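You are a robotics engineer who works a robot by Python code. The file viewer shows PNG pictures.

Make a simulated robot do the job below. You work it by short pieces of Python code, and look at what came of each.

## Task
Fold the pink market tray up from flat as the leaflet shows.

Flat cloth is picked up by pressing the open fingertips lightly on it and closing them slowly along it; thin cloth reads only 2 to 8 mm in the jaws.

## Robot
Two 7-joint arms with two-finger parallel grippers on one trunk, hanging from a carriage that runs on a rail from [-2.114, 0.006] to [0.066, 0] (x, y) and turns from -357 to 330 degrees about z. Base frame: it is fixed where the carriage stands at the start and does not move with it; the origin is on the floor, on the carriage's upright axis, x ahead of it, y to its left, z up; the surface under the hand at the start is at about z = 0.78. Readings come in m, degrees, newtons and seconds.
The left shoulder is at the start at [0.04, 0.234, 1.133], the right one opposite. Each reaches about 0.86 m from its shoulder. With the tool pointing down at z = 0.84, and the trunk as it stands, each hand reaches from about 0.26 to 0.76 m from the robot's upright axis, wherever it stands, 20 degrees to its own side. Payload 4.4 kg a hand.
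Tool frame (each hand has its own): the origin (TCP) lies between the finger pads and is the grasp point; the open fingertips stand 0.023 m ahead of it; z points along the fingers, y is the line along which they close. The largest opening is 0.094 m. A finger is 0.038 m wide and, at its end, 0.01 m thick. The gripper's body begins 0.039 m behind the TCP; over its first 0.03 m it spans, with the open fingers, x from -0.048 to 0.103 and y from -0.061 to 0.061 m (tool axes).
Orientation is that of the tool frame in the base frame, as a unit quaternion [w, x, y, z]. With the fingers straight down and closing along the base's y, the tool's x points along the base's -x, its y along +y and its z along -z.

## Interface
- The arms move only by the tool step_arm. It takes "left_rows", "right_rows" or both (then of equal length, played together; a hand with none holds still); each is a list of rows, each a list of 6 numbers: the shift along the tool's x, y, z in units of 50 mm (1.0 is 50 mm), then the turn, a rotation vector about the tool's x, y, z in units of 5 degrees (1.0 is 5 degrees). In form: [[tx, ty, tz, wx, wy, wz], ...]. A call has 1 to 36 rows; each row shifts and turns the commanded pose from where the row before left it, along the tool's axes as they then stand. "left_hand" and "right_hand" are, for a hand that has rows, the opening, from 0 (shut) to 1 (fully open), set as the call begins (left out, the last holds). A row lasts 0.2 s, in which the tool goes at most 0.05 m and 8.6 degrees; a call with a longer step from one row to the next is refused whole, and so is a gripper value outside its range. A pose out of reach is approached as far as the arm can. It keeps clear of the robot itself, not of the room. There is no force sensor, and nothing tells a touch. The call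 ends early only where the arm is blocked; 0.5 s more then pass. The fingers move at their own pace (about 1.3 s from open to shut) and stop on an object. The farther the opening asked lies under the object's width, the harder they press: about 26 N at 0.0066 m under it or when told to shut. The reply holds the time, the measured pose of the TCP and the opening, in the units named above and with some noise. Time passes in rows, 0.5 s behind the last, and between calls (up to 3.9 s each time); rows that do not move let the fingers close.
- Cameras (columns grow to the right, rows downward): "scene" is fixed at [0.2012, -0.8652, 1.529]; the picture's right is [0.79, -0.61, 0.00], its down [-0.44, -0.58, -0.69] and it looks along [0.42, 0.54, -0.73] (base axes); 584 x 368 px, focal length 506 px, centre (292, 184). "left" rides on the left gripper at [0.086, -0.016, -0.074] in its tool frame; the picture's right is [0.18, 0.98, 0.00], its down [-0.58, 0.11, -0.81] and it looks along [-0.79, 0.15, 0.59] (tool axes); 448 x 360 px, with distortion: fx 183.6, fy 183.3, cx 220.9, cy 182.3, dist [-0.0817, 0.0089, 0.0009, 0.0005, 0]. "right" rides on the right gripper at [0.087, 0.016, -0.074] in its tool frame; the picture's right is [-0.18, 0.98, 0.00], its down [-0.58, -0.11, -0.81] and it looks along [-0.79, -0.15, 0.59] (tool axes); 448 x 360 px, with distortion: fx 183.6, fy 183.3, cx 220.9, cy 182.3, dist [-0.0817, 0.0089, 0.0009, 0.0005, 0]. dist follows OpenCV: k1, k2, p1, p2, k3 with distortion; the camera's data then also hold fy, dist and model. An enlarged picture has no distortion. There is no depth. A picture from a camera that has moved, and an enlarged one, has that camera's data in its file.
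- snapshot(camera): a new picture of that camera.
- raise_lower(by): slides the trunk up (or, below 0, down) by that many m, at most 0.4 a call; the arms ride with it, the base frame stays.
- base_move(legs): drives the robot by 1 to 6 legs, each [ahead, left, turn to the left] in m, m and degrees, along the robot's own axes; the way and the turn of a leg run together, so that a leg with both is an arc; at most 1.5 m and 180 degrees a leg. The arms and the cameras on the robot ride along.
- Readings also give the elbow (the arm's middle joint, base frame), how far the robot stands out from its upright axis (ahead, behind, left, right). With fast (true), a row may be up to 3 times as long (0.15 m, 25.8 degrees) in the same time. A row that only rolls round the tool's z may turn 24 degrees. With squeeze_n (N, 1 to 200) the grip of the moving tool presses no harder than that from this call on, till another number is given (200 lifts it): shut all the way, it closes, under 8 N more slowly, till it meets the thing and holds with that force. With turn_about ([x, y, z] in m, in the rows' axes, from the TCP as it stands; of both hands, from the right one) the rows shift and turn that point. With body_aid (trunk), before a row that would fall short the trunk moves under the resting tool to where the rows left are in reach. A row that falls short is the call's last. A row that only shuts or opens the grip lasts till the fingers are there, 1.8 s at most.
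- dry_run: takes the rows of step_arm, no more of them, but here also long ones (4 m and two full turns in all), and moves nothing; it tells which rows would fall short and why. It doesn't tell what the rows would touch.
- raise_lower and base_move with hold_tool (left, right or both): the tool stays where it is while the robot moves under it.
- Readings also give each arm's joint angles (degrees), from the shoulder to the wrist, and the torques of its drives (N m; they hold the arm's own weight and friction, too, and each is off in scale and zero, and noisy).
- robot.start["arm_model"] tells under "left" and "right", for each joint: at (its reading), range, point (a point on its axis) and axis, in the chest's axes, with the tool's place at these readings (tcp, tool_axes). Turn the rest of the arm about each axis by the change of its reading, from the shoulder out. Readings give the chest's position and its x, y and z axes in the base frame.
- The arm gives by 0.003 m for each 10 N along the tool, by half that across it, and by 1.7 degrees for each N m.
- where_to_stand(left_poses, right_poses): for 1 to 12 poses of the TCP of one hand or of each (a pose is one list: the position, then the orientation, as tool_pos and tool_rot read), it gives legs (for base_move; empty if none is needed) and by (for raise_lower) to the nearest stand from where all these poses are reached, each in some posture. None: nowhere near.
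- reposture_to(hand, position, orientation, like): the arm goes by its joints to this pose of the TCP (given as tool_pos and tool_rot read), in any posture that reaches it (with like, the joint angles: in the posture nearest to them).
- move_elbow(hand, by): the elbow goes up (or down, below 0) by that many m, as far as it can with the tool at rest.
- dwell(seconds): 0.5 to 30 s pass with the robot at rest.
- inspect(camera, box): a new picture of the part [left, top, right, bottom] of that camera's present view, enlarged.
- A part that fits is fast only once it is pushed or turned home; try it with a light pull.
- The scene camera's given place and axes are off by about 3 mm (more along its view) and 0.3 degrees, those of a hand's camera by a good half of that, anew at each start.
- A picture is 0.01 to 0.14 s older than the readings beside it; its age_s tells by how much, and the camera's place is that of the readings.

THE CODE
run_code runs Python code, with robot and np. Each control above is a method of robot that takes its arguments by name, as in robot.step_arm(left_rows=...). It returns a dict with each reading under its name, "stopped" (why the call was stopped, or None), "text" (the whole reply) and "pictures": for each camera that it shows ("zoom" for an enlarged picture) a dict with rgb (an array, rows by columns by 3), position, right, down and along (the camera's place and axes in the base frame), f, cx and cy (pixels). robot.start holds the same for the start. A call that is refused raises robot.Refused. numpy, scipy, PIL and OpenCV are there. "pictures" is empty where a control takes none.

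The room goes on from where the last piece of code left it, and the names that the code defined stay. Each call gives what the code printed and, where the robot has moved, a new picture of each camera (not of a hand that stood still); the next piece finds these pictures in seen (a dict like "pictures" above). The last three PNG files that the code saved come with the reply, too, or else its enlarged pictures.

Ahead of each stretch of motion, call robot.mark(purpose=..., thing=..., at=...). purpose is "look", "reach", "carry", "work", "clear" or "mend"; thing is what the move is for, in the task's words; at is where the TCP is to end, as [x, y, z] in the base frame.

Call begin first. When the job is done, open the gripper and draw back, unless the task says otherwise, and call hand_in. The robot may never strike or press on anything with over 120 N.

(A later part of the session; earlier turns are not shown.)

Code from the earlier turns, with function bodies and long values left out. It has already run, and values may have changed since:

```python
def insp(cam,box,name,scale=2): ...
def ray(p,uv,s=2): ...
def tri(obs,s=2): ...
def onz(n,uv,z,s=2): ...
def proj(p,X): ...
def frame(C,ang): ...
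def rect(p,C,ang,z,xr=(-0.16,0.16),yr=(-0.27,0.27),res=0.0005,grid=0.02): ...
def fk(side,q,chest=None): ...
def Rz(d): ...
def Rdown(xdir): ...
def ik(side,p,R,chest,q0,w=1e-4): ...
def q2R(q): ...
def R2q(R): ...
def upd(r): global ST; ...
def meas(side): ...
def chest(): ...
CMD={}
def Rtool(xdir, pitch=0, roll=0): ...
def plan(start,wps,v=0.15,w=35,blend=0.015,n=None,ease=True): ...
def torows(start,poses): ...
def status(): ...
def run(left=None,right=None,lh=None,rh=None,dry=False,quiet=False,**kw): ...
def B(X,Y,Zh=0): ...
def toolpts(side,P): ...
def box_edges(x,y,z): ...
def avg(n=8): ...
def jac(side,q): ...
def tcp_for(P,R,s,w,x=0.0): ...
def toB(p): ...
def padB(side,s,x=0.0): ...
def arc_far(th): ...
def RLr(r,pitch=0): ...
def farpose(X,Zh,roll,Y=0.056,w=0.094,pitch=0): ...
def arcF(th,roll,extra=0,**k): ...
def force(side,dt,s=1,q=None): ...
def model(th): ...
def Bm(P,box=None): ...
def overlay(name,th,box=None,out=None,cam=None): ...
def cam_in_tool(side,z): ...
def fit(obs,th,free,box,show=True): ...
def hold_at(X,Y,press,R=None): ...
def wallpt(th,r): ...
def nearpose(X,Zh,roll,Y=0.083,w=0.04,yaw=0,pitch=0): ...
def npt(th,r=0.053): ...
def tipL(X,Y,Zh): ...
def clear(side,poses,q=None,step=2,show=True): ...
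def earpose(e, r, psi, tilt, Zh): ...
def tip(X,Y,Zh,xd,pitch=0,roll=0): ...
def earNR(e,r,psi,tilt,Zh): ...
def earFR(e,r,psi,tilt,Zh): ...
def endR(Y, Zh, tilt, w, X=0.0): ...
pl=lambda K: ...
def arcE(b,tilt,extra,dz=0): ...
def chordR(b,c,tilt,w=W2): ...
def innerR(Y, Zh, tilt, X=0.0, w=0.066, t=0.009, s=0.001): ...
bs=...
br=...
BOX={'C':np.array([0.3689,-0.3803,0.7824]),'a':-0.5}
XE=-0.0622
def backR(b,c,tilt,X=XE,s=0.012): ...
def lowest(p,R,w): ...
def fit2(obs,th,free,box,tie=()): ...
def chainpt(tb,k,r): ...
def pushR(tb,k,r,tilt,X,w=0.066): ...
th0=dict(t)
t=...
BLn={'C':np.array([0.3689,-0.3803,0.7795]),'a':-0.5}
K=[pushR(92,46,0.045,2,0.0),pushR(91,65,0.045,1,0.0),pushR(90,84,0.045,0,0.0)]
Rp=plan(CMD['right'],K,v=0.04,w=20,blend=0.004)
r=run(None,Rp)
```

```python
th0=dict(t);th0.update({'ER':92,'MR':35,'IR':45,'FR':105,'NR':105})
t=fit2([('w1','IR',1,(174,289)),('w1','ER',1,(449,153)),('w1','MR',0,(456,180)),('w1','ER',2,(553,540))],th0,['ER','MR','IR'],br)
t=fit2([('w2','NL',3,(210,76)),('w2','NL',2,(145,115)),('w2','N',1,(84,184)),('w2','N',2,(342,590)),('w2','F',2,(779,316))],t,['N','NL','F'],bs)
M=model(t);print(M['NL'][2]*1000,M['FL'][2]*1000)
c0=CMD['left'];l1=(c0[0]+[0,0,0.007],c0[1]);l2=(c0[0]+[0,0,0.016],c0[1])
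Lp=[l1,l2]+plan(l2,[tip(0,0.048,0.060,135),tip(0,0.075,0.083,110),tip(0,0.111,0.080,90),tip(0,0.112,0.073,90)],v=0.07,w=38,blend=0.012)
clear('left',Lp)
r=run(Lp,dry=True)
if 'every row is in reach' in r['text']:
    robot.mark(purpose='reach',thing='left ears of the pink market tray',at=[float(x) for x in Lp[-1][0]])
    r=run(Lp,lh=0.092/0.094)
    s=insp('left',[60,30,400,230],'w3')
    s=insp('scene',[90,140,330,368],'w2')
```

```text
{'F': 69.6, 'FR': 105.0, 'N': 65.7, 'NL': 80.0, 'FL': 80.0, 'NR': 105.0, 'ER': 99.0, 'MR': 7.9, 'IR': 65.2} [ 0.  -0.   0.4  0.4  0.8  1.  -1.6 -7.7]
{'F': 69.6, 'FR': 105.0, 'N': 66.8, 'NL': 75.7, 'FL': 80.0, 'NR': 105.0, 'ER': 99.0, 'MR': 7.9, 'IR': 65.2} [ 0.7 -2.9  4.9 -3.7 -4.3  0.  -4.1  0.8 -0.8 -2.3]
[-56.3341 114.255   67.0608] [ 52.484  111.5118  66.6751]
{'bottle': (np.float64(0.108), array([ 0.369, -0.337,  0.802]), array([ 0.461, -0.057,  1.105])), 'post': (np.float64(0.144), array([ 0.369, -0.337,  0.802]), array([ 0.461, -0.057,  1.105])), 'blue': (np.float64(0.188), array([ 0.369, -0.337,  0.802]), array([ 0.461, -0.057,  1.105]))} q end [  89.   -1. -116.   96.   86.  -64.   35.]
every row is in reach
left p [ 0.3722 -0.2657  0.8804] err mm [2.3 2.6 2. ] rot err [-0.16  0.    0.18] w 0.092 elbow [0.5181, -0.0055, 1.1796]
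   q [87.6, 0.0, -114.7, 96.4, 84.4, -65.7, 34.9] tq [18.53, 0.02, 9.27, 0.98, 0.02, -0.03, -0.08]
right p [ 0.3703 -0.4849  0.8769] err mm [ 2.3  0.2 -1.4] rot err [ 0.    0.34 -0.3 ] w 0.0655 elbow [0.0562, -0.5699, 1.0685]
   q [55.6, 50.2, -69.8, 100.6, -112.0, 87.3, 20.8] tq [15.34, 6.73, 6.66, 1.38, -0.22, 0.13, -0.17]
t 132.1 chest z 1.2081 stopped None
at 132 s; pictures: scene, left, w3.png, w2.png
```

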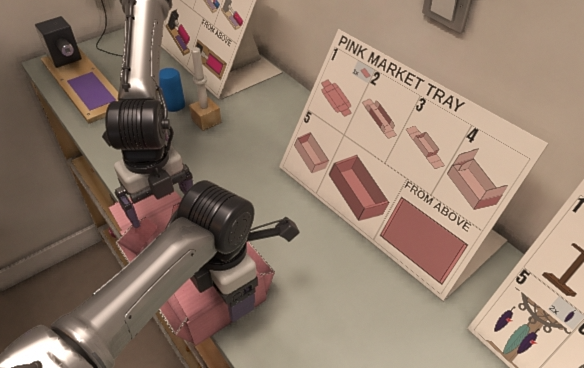

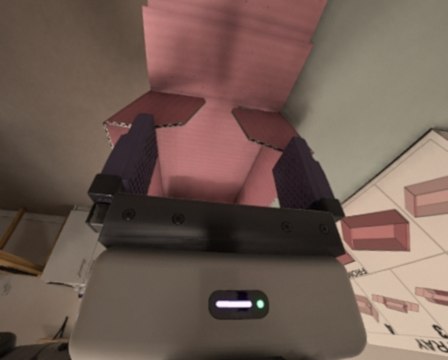

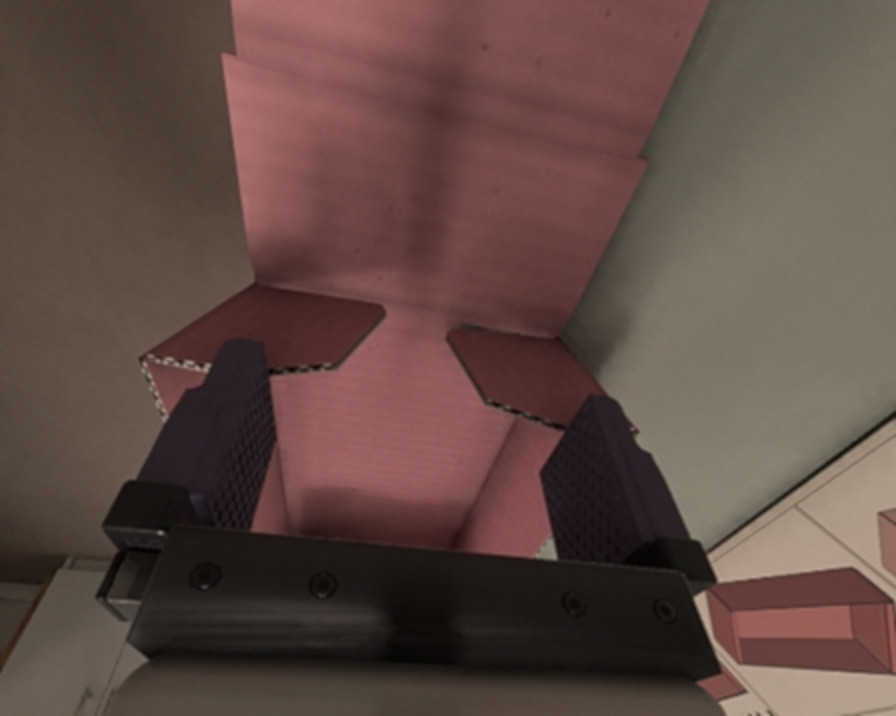

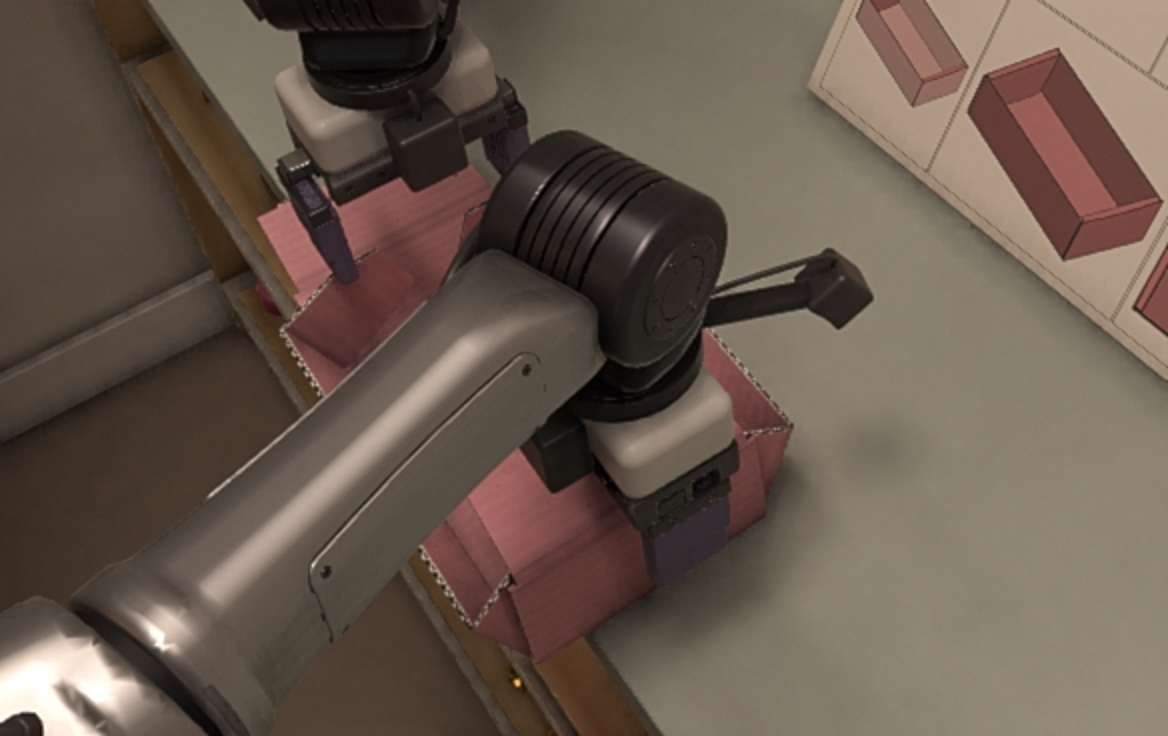

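```python
import inspect as _I
print(t); print(bs,br,BOX)
print(CMD)
insp('scene',[60,130,300,300],'s1.png')
```

```text
{'F': np.float64(69.59045246863847), 'FR': 105, 'N': np.float64(66.79317402681893), 'NL': np.float64(75.71182245242235), 'FL': 80, 'NR': 105, 'ER': np.float64(99.02221573827661), 'MR': np.float64(7.869368017421859), 'IR': np.float64(65.23253276325379)}
{'C': array([ 0.3689, -0.3797,  0.782 ]), 'a': np.float64(-0.6112201360248116)} {'C': array([ 0.3689, -0.3826,  0.7833]), 'a': np.float64(-0.4312082083356127)} {'C': array([ 0.3689, -0.3803,  0.7824]), 'a': -0.5}
{'left': (array([ 0.3699, -0.2683,  0.8784]), array([[ 0.0087,  1.    ,  0.    ],
       [ 1.    , -0.0087,  0.    ],
       [ 0.    ,  0.    , -1.    ]])), 'right': (array([ 0.368 , -0.4851,  0.8783]), array([[ 1.    , -0.0087,  0.    ],
       [-0.0087, -1.    ,  0.    ],
       [-0.    , -0.    , -1.    ]]))}
at 132 s; pictures: s1.png.png
```

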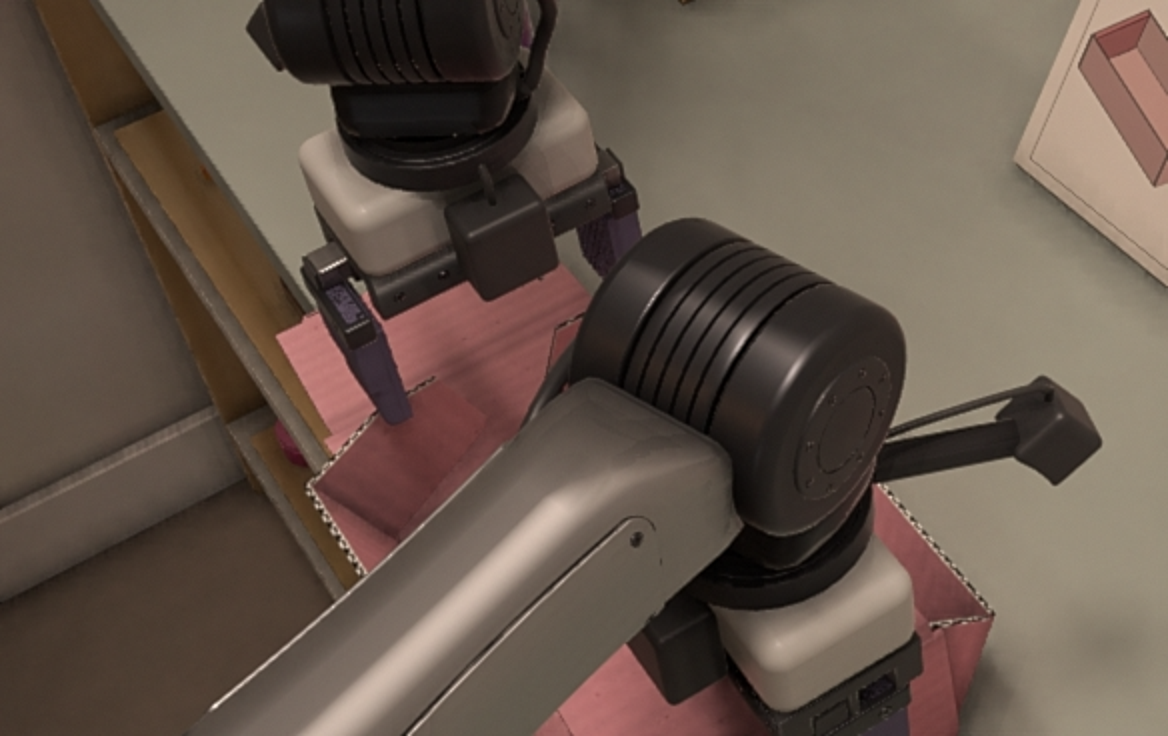

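```python
insp('scene',[0,60,400,368],'s1')
insp('left',[0,0,448,360],'l1')
insp('right',[0,0,448,360],'r1')
status()
```

```text
left p [ 0.3722 -0.2657  0.8804] err mm [2.3 2.6 2. ] rot err [-0.16  0.    0.18] w 0.092 elbow [0.5181, -0.0055, 1.1796]
   q [87.6, 0.0, -114.7, 96.4, 84.4, -65.7, 34.9] tq [18.53, 0.02, 9.27, 0.98, 0.02, -0.03, -0.08]
right p [ 0.3703 -0.4849  0.8769] err mm [ 2.3  0.2 -1.4] rot err [ 0.    0.34 -0.3 ] w 0.0655 elbow [0.0562, -0.5699, 1.0685]
   q [55.6, 50.2, -69.8, 100.6, -112.0, 87.3, 20.8] tq [15.34, 6.73, 6.66, 1.38, -0.22, 0.13, -0.17]
t 132.1 chest z 1.2081 stopped None
at 132 s; pictures: s1.png, l1.png, r1.png
```

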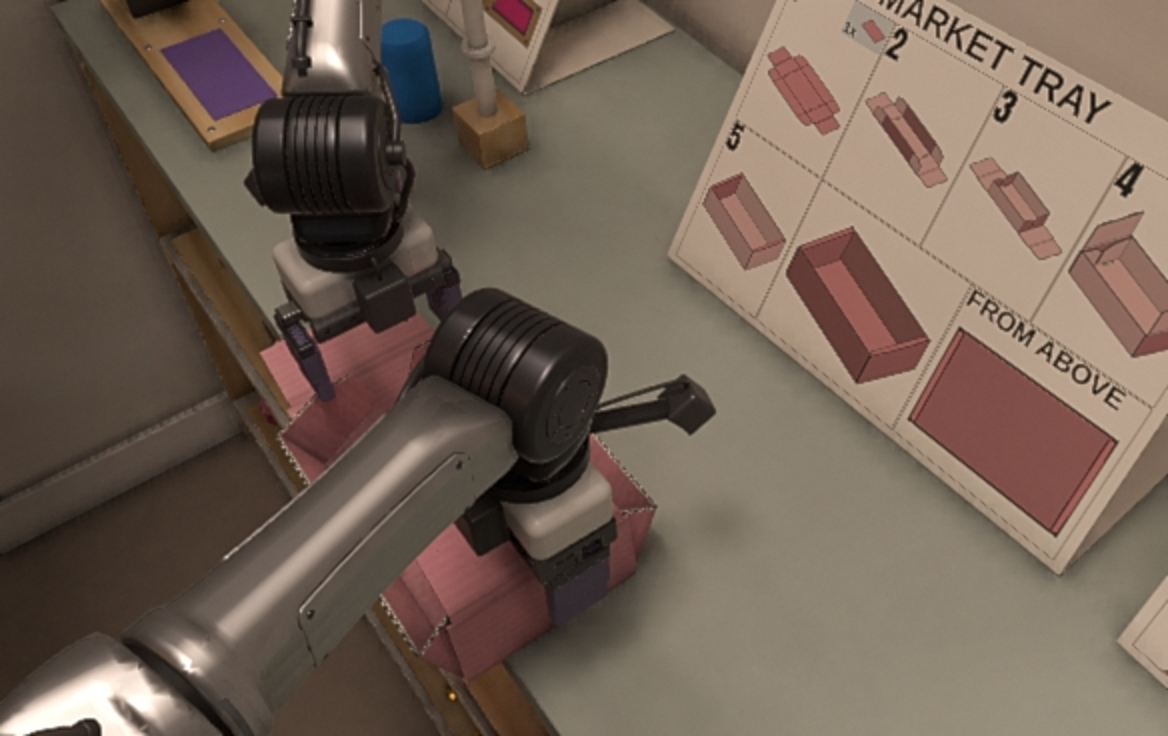

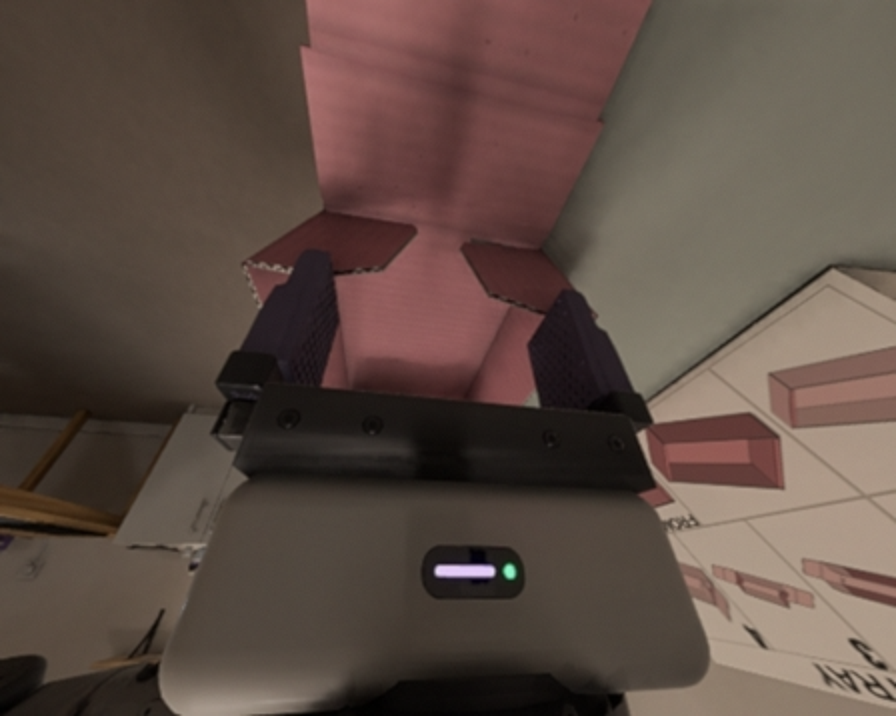

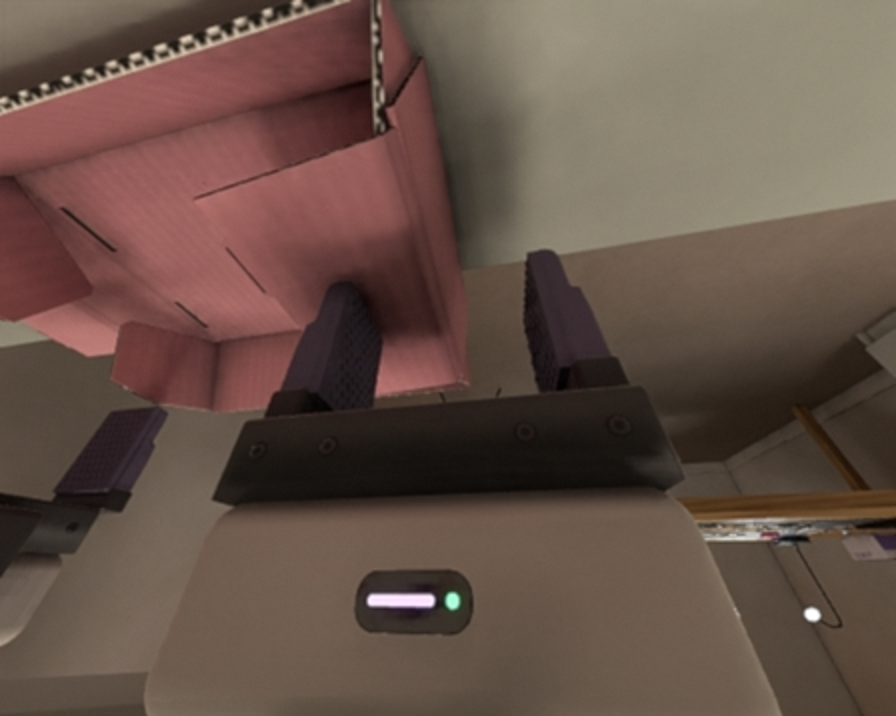

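```python
wp=tip(-0.002,0.110,0.063,90)
robot.mark(purpose='work',thing='long walls of the tray (held upright by their left ears)',at=list(tip(-0.001,0.108,0.054,90)[0]))
P=plan(CMD['left'],[wp],v=0.03,n=3,ease=False)
run(left=P)
print(toB(meas('left')[0]))
insp('left',[80,60,360,260],'l1')
insp('scene',[40,120,260,280],'s1')
```

```text
left p [ 0.3688 -0.2677  0.871 ] err mm [0.9 2.6 2.6] rot err [-0.16  0.    0.18] w 0.0919 elbow [0.5115, -0.0096, 1.1719]
   q [86.6, -0.6, -115.1, 95.3, 83.7, -65.3, 34.9] tq [15.89, -0.95, 8.16, 1.19, -0.08, 0.16, -0.1]
right p [ 0.3703 -0.485   0.8767] err mm [ 2.3  0.1 -1.6] rot err [ 0.    0.46 -0.42] w 0.0655 elbow [0.0562, -0.5699, 1.0685]
   q [55.6, 50.2, -69.8, 100.6, -112.0, 87.3, 20.8] tq [15.56, 6.82, 6.77, 1.46, -0.2, 0.05, -0.14]
t 133.1 chest z 1.2082 stopped None
[-0.0011  0.1126  0.0886]
at 133 s; pictures: scene, left, l1.png, s1.png
```

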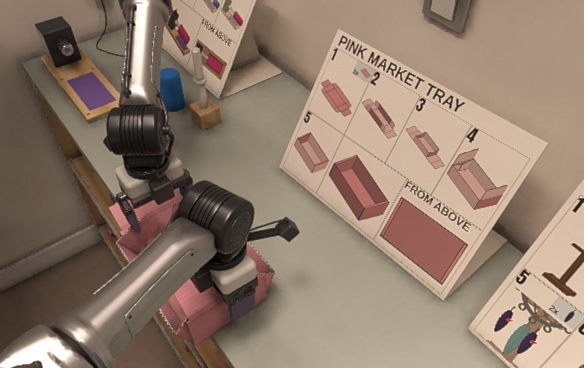

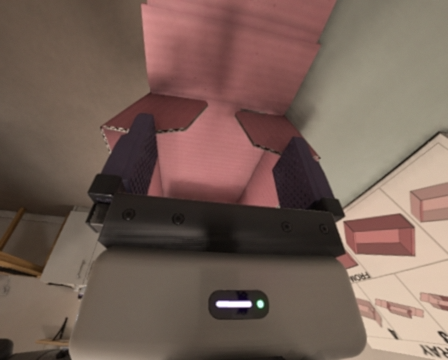

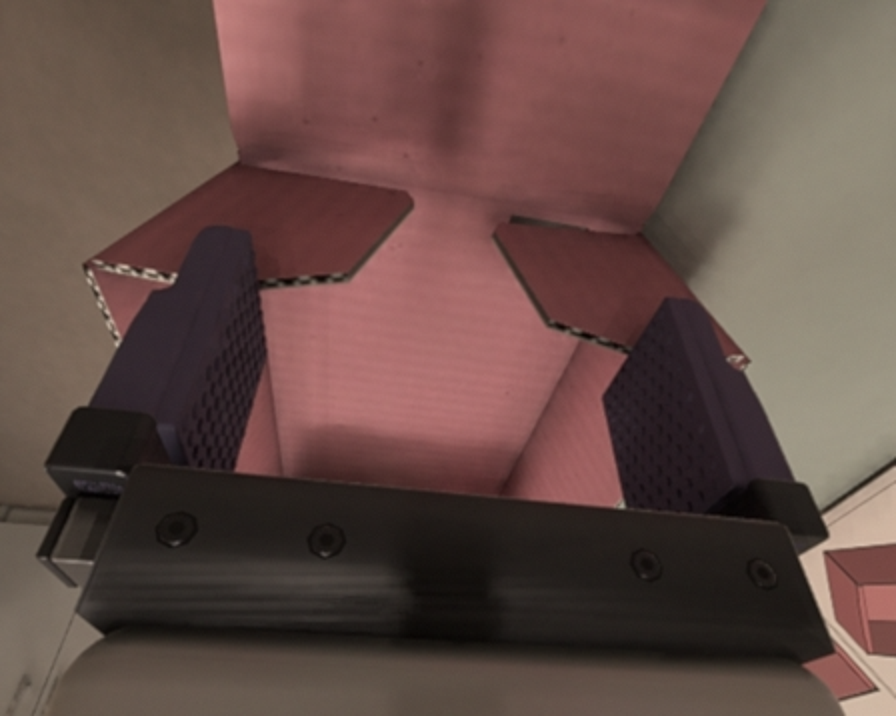

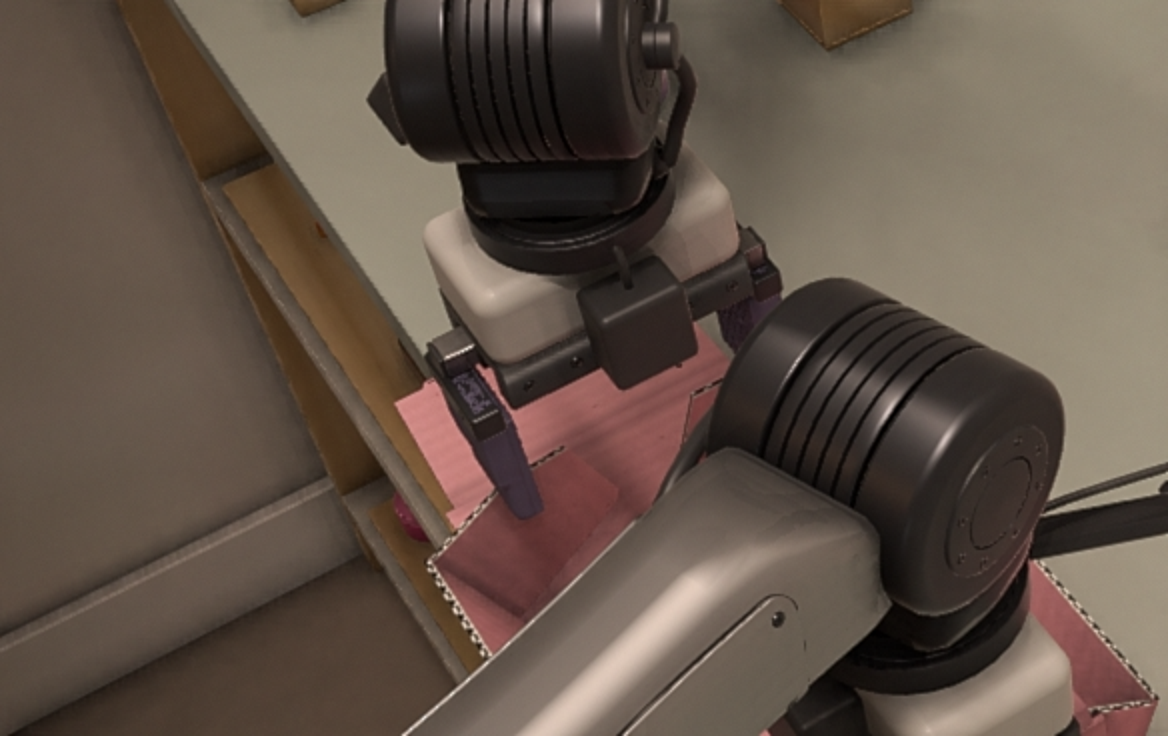

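```python
obs=[('l1','NL',1,(88,266)),('l1','NL',3,(352,278)),('l1','NL',4,(412,203)),('l1','FL',3,(548,324)),('l1','FL',4,(495,233)),('l1','FL',1,(748,360))]
t2=fit2(obs,t,['N','F','NL','FL'],BOX)
overlay('l1',t2,BOX)
M=model(t2); print(M['NL'].round(4),M['FL'].round(4))
```

```text
{'F': 69.9, 'FR': 105.0, 'N': 68.9, 'NL': 78.5, 'FL': 83.4, 'NR': 105.0, 'ER': 99.0, 'MR': 7.9, 'IR': 65.2} [-3.4 -5.1  1.7 -0.6  6.   0.1 -0.5 -0.9 -3.4 -0.7  4.4 -0.9]
[[-0.0678  0.105   0.0018]
 [-0.0886  0.105   0.0559]
 [-0.0534  0.1125  0.0668]
 [-0.0251  0.1175  0.0627]
 [-0.0116  0.1175  0.0277]
 [-0.0138  0.1167  0.0226]] [[0.0677 0.105  0.0018]
 [0.0877 0.105  0.0562]
 [0.0518 0.1093 0.0667]
 [0.0232 0.1122 0.0623]
 [0.0103 0.1122 0.0271]
 [0.0127 0.1118 0.0219]]
at 133 s; pictures: l1o.png
```

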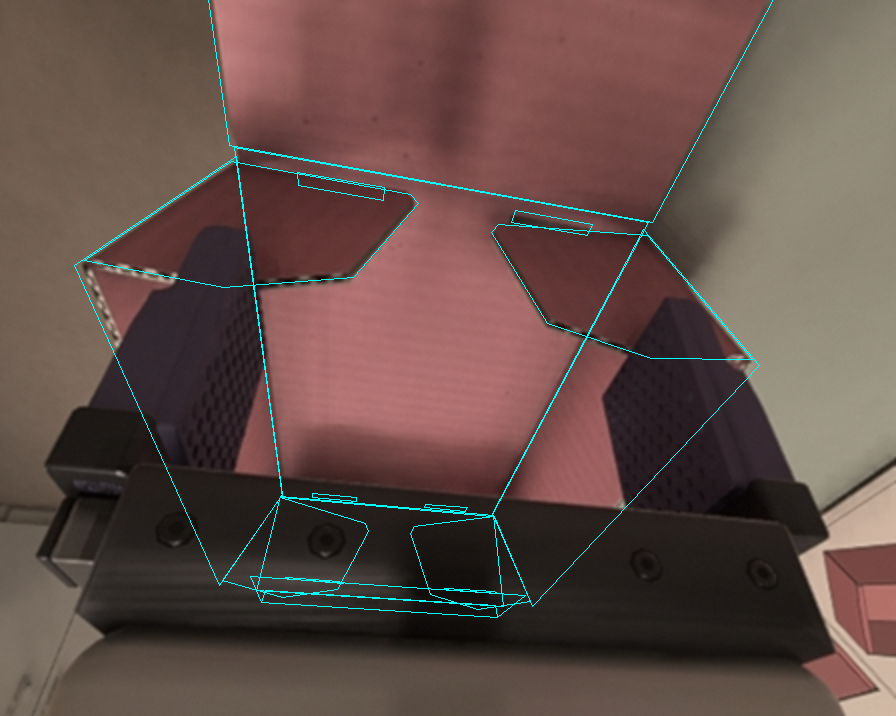

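```python
P=[tip(-0.002,0.109,z,90) for z in (0.059,0.056,0.053,0.051,0.050)]
run(left=P,lh=0.048/0.094)
print(toB(meas('left')[0]))
insp('left',[80,60,360,260],'l1')
insp('right',[0,0,300,240],'r1')
insp('scene',[60,150,340,368],'s1')
```

```text
left p [ 0.37   -0.269   0.8632] err mm [2.1 2.3 7.8] rot err [-0.32  0.    0.01] w 0.0469 elbow [0.509, -0.0097, 1.165]
   q [85.6, -0.9, -115.5, 94.3, 82.9, -64.9, 34.6] tq [12.93, -1.85, 5.28, 0.29, -0.11, 0.44, -0.12]
right p [ 0.3713 -0.4854  0.8761] err mm [ 3.3 -0.3 -2.2] rot err [-0.23  0.57 -0.53] w 0.065 elbow [0.0562, -0.5699, 1.0685]
   q [55.6, 50.3, -69.9, 100.6, -112.2, 87.4, 20.9] tq [16.21, 5.56, 7.12, 2.45, 0.11, -0.19, -0.15]
t 134.2 chest z 1.2081 stopped None
[0.0001 0.1113 0.0808]
at 134 s; pictures: scene, left, l1.png, r1.png, s1.png
```

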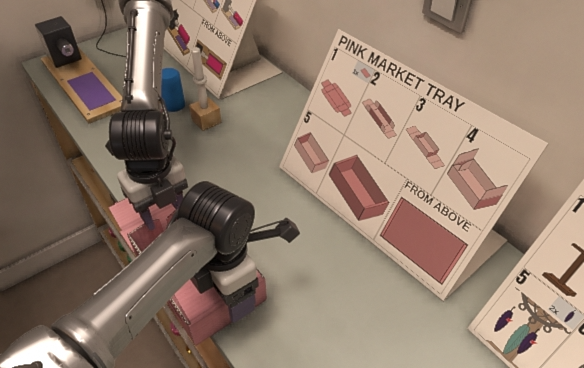

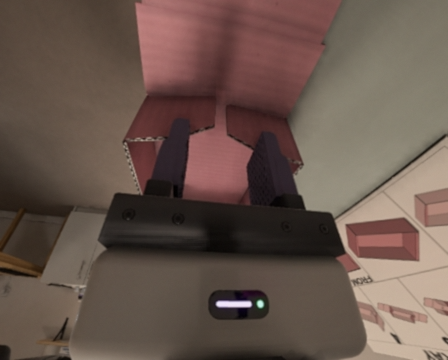

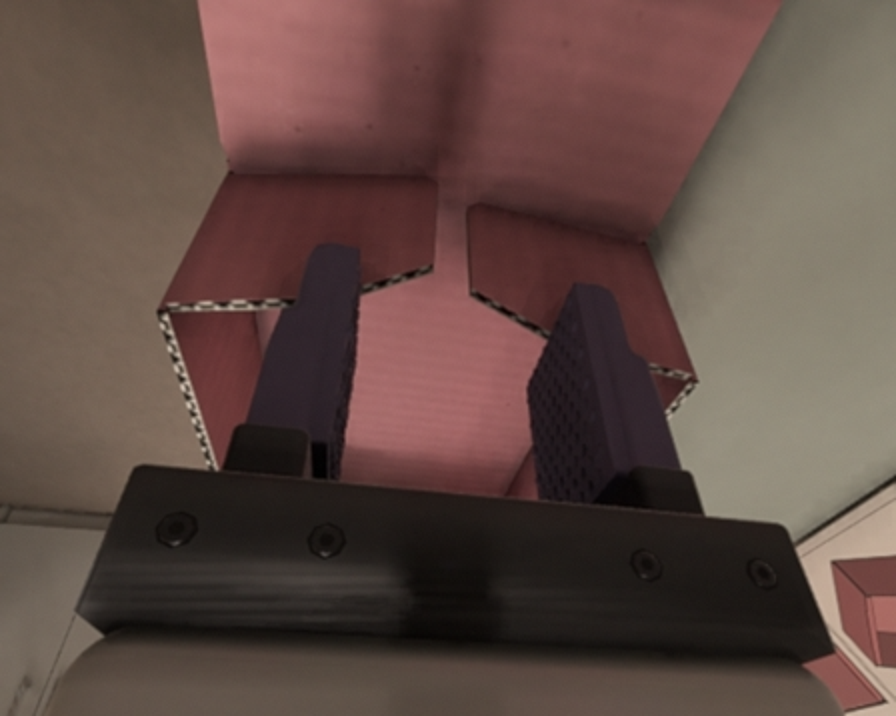

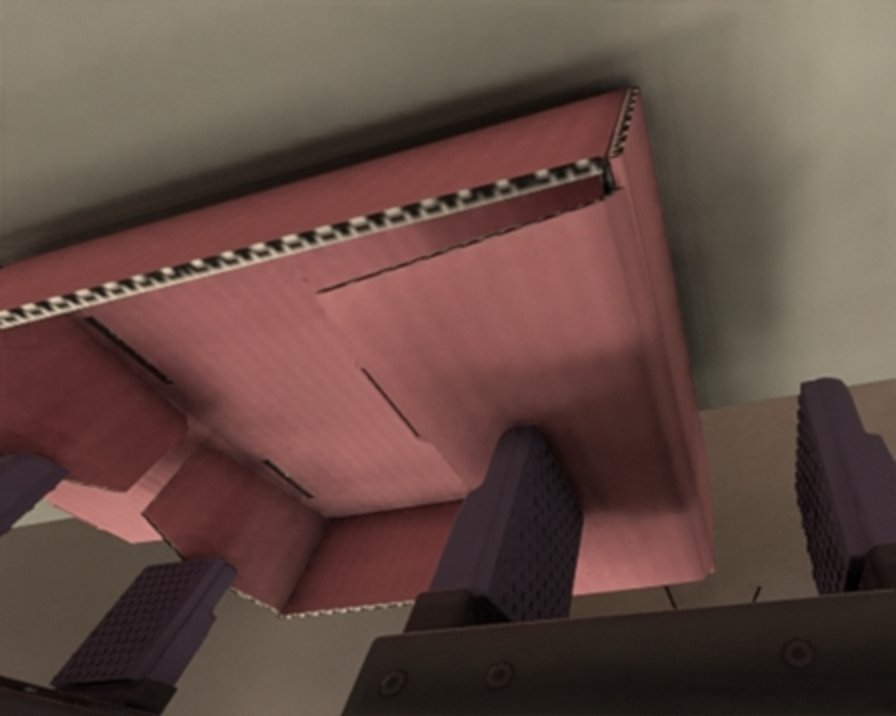

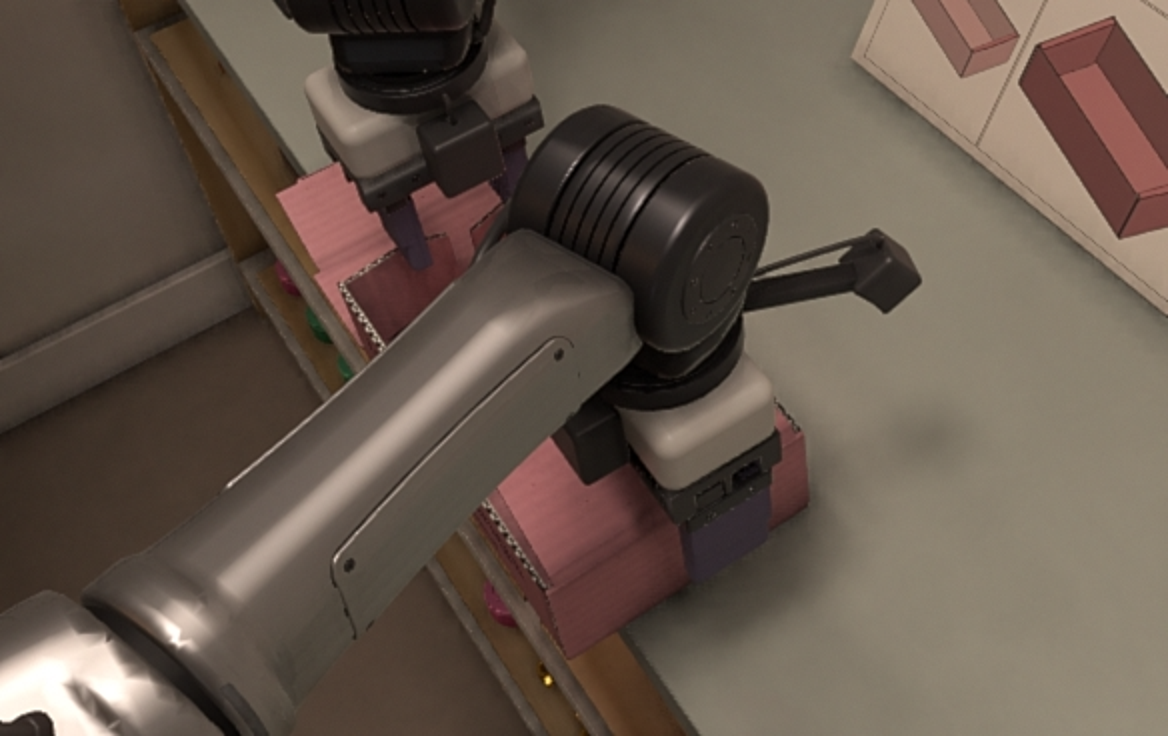

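```python
t2.update(N=90,F=90,NR=93,FR=93,ER=90,MR=45,IR=45)
obs=[('r1','IR',1,(320,292)),('r1','ER',1,(622,158)),('r1','ER',0,(638,90)),('r1','ER',2,(712,573)),('r1','IR',0,(622,190)),('r1','N',1,(280,613))]
t3=fit2(obs,t2,['N','ER','MR','IR'],br)
overlay('r1',t3,br)
overlay('s1',t3,bs)
print(toB(padB('right',-1)) if 0 else padB('right',-1),padB('right',1),toB(meas('right')[0]))
```

```text
{'F': 90.0, 'FR': 93.0, 'N': 90.6, 'NL': 78.5, 'FL': 83.4, 'NR': 93.0, 'ER': 91.1, 'MR': 3.2, 'IR': 81.7} [  4.2   3.5  -2.3  -5.7   2.4 -12.3   2.3  -1.2  -0.8   8.7  -1.9   3.6]
[ 0.0034 -0.0727  0.0706] [ 0.0028 -0.1377  0.0708] [ 0.0033 -0.1051  0.0937]
at 134 s; pictures: r1o.png, s1o.png
```

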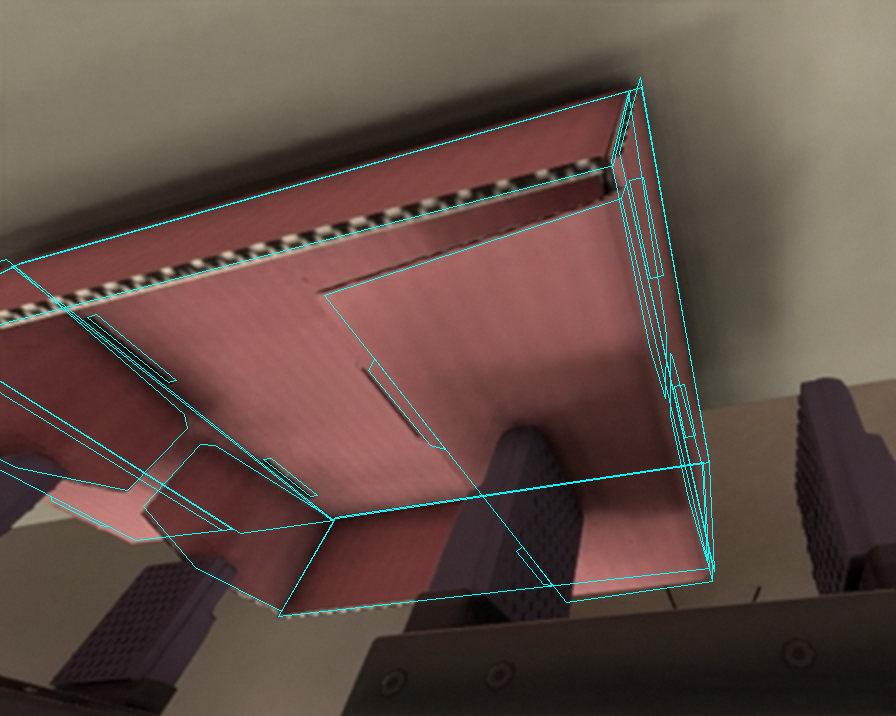

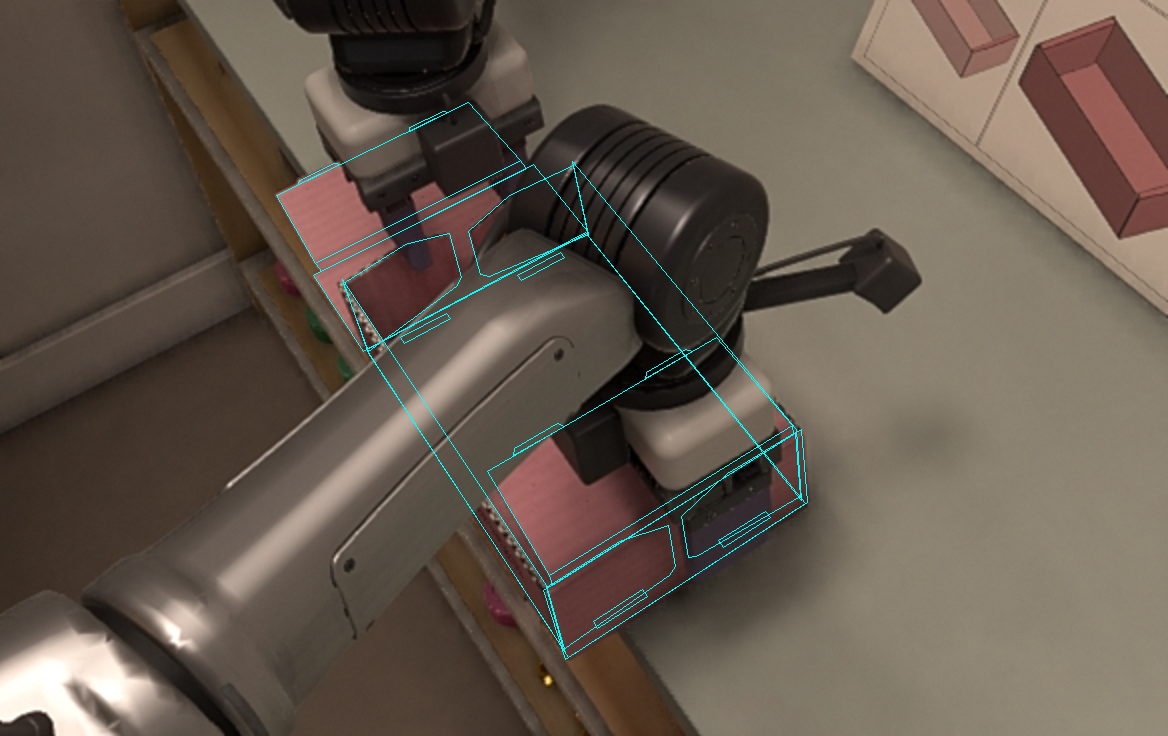

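```python
insp('right',[170,15,245,85],'r2')
insp('scene',[160,300,230,360],'s2')
```

```text
at 134 s; pictures: r2.png, s2.png
```

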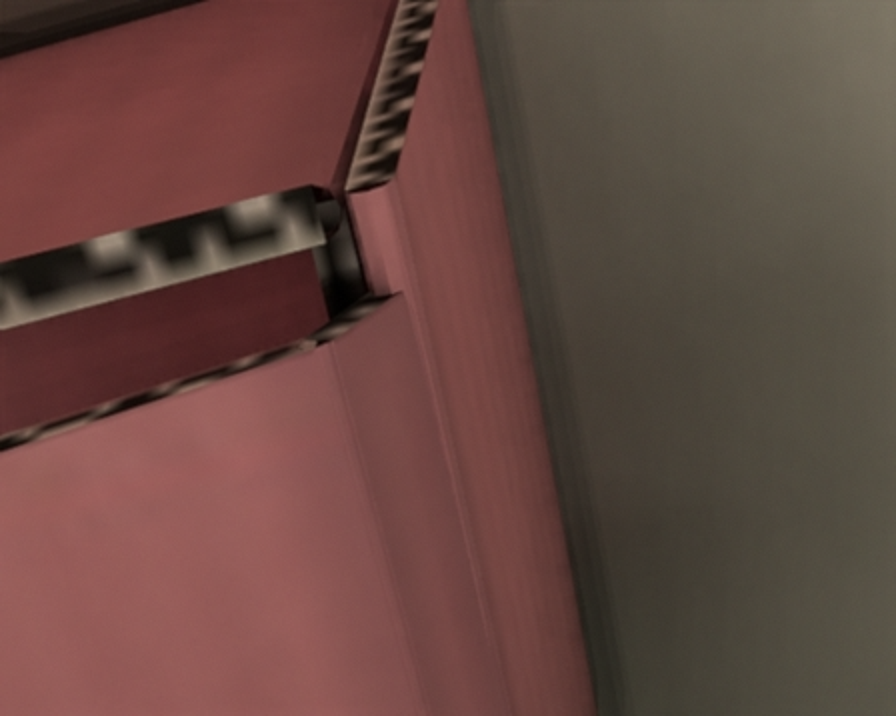

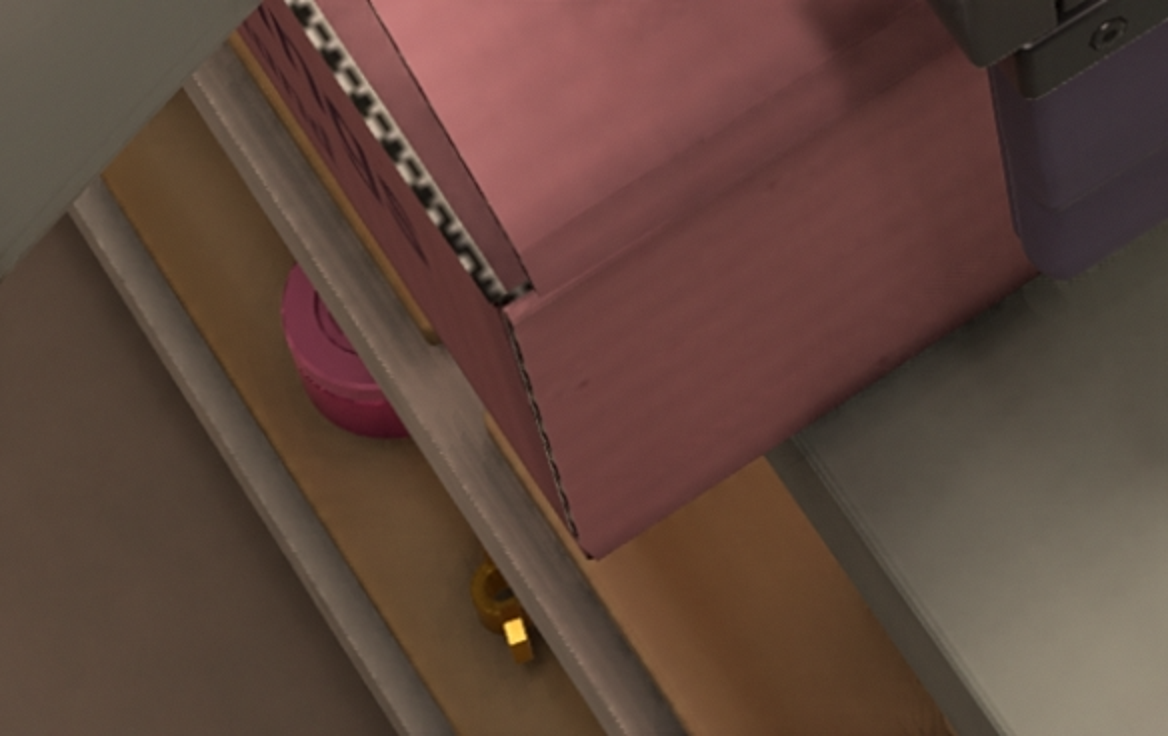

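```python
def endp(u,z,X=-0.002,sy=-1): return tip(X,sy*(0.1085-u),z,0)
robot.mark(purpose='work',thing='right inner wall of the tray (roll it over the ears)',at=list(endp(0.004,0.02)[0]))
P=[endp(0.009,0.069),endp(0.015,0.064),endp(0.015,0.057),endp(0.015,0.050),endp(0.015,0.043),endp(0.015,0.038),endp(0.015,0.036)]
run(right=P,rh=0.046/0.094)
print(padB('right',-1),padB('right',1))
insp('right',[60,0,330,216],'r1')
insp('scene',[120,230,320,368],'s1')
```

```text
left p [ 0.37   -0.2691  0.8631] err mm [2.1 2.2 7.7] rot err [-0.32  0.    0.01] w 0.0465 elbow [0.5095, -0.0115, 1.1638]
   q [85.6, -0.9, -115.5, 94.3, 82.9, -64.8, 34.6] tq [13.42, -0.76, 5.32, 0.98, 0.13, 0.35, -0.13]
right p [ 0.3687 -0.4723  0.8396] err mm [ 2.6  1.5 -1.8] rot err [-0.11  0.46 -0.53] w 0.0462 elbow [0.0584, -0.5609, 1.0526]
   q [52.5, 48.8, -71.4, 99.3, -115.3, 84.0, 21.8] tq [17.43, 6.42, 7.34, 1.69, -0.17, -0.02, -0.12]
t 136.3 chest z 1.2081 stopped None
[ 0.0006 -0.0689  0.0342] [ 0.0002 -0.1151  0.0342]
at 136 s; pictures: scene, right, r1.png, s1.png
```

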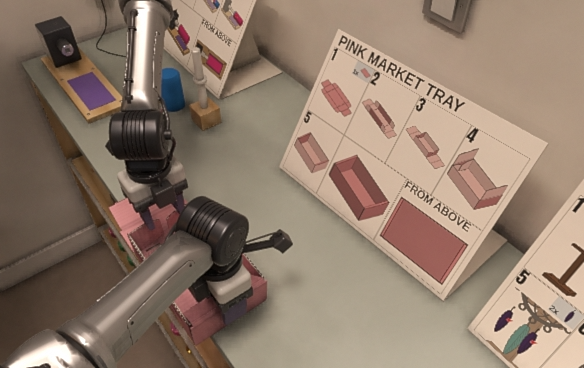

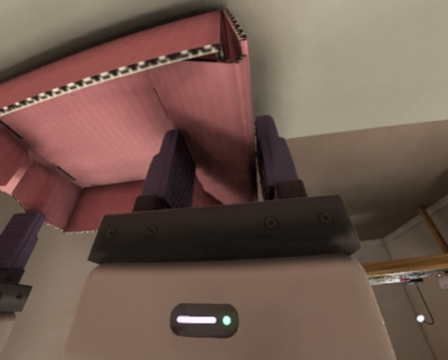

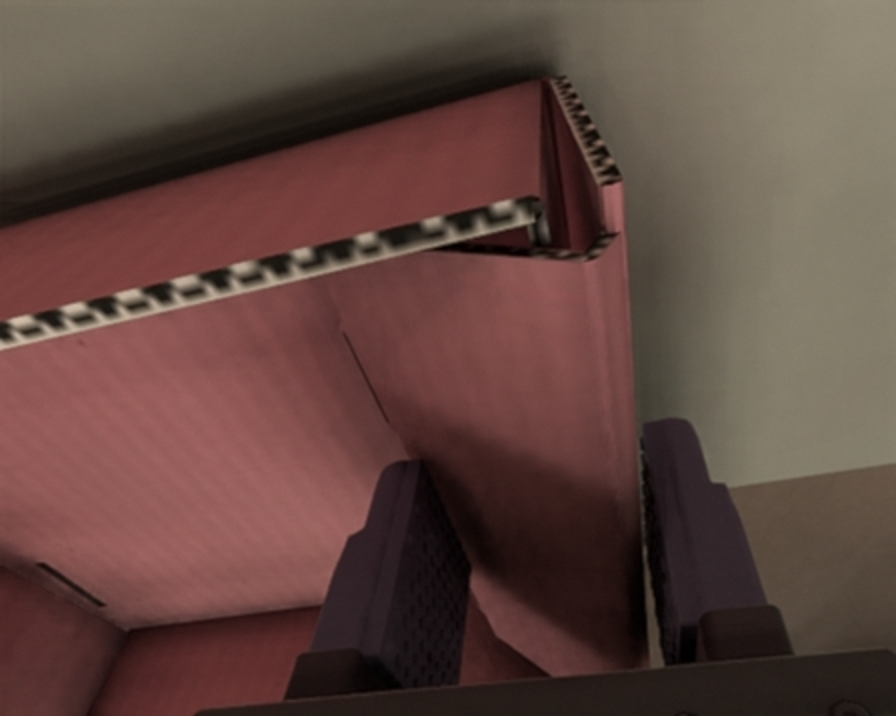

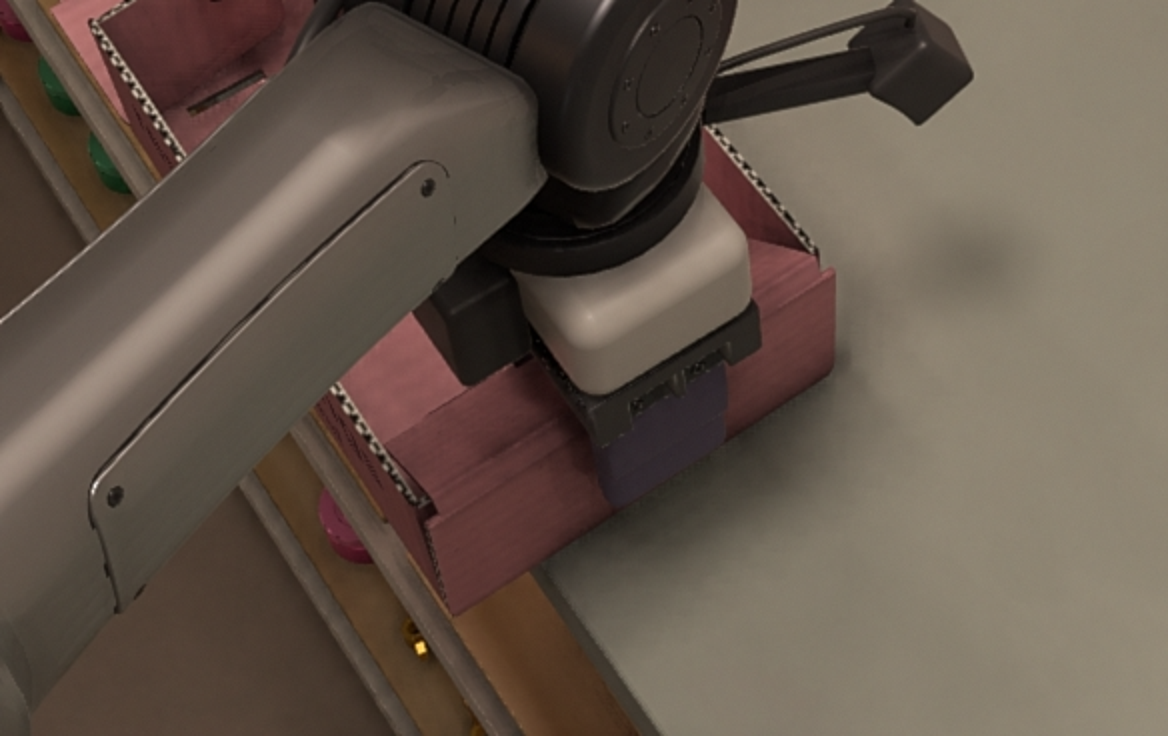

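```python
robot.mark(purpose='work',thing='right inner wall (press it out against the ears)',at=list(endp(0.003,0.028)[0]))
P=[endp(0.011,0.033),endp(0.006,0.030),endp(0.003,0.028),endp(0.003,0.028),endp(0.003,0.028)]
run(right=P,rh=0.0,squeeze_n=15)
print(padB('right',-1),padB('right',1))
insp('right',[100,0,330,184],'r1')
insp('scene',[120,230,320,368],'s1')
insp('left',[80,60,360,260],'l1')
```

```text
left p [ 0.37   -0.2692  0.863 ] err mm [2.1 2.1 7.6] rot err [-0.41 -0.08  0.01] w 0.0475 elbow [0.5095, -0.0115, 1.1638]
   q [85.5, -0.9, -115.4, 94.2, 82.8, -64.8, 34.4] tq [12.93, -0.38, 4.33, 0.82, 0.11, -0.11, -0.13]
right p [ 0.3685 -0.4834  0.8301] err mm [ 2.5  2.4 -3.3] rot err [ 0.12  0.8  -0.3 ] w 0.0203 elbow [0.0573, -0.5641, 1.0481]
   q [52.1, 48.7, -71.4, 97.0, -115.1, 82.8, 19.5] tq [18.85, 9.52, 8.4, 0.16, -1.0, 0.12, -0.05]
t 137.9 chest z 1.2081 stopped None
[ 0.0002 -0.0929  0.0247] [ 0.0001 -0.1132  0.0247]
at 140 s; pictures: scene, right, r1.png, s1.png, l1.png
```

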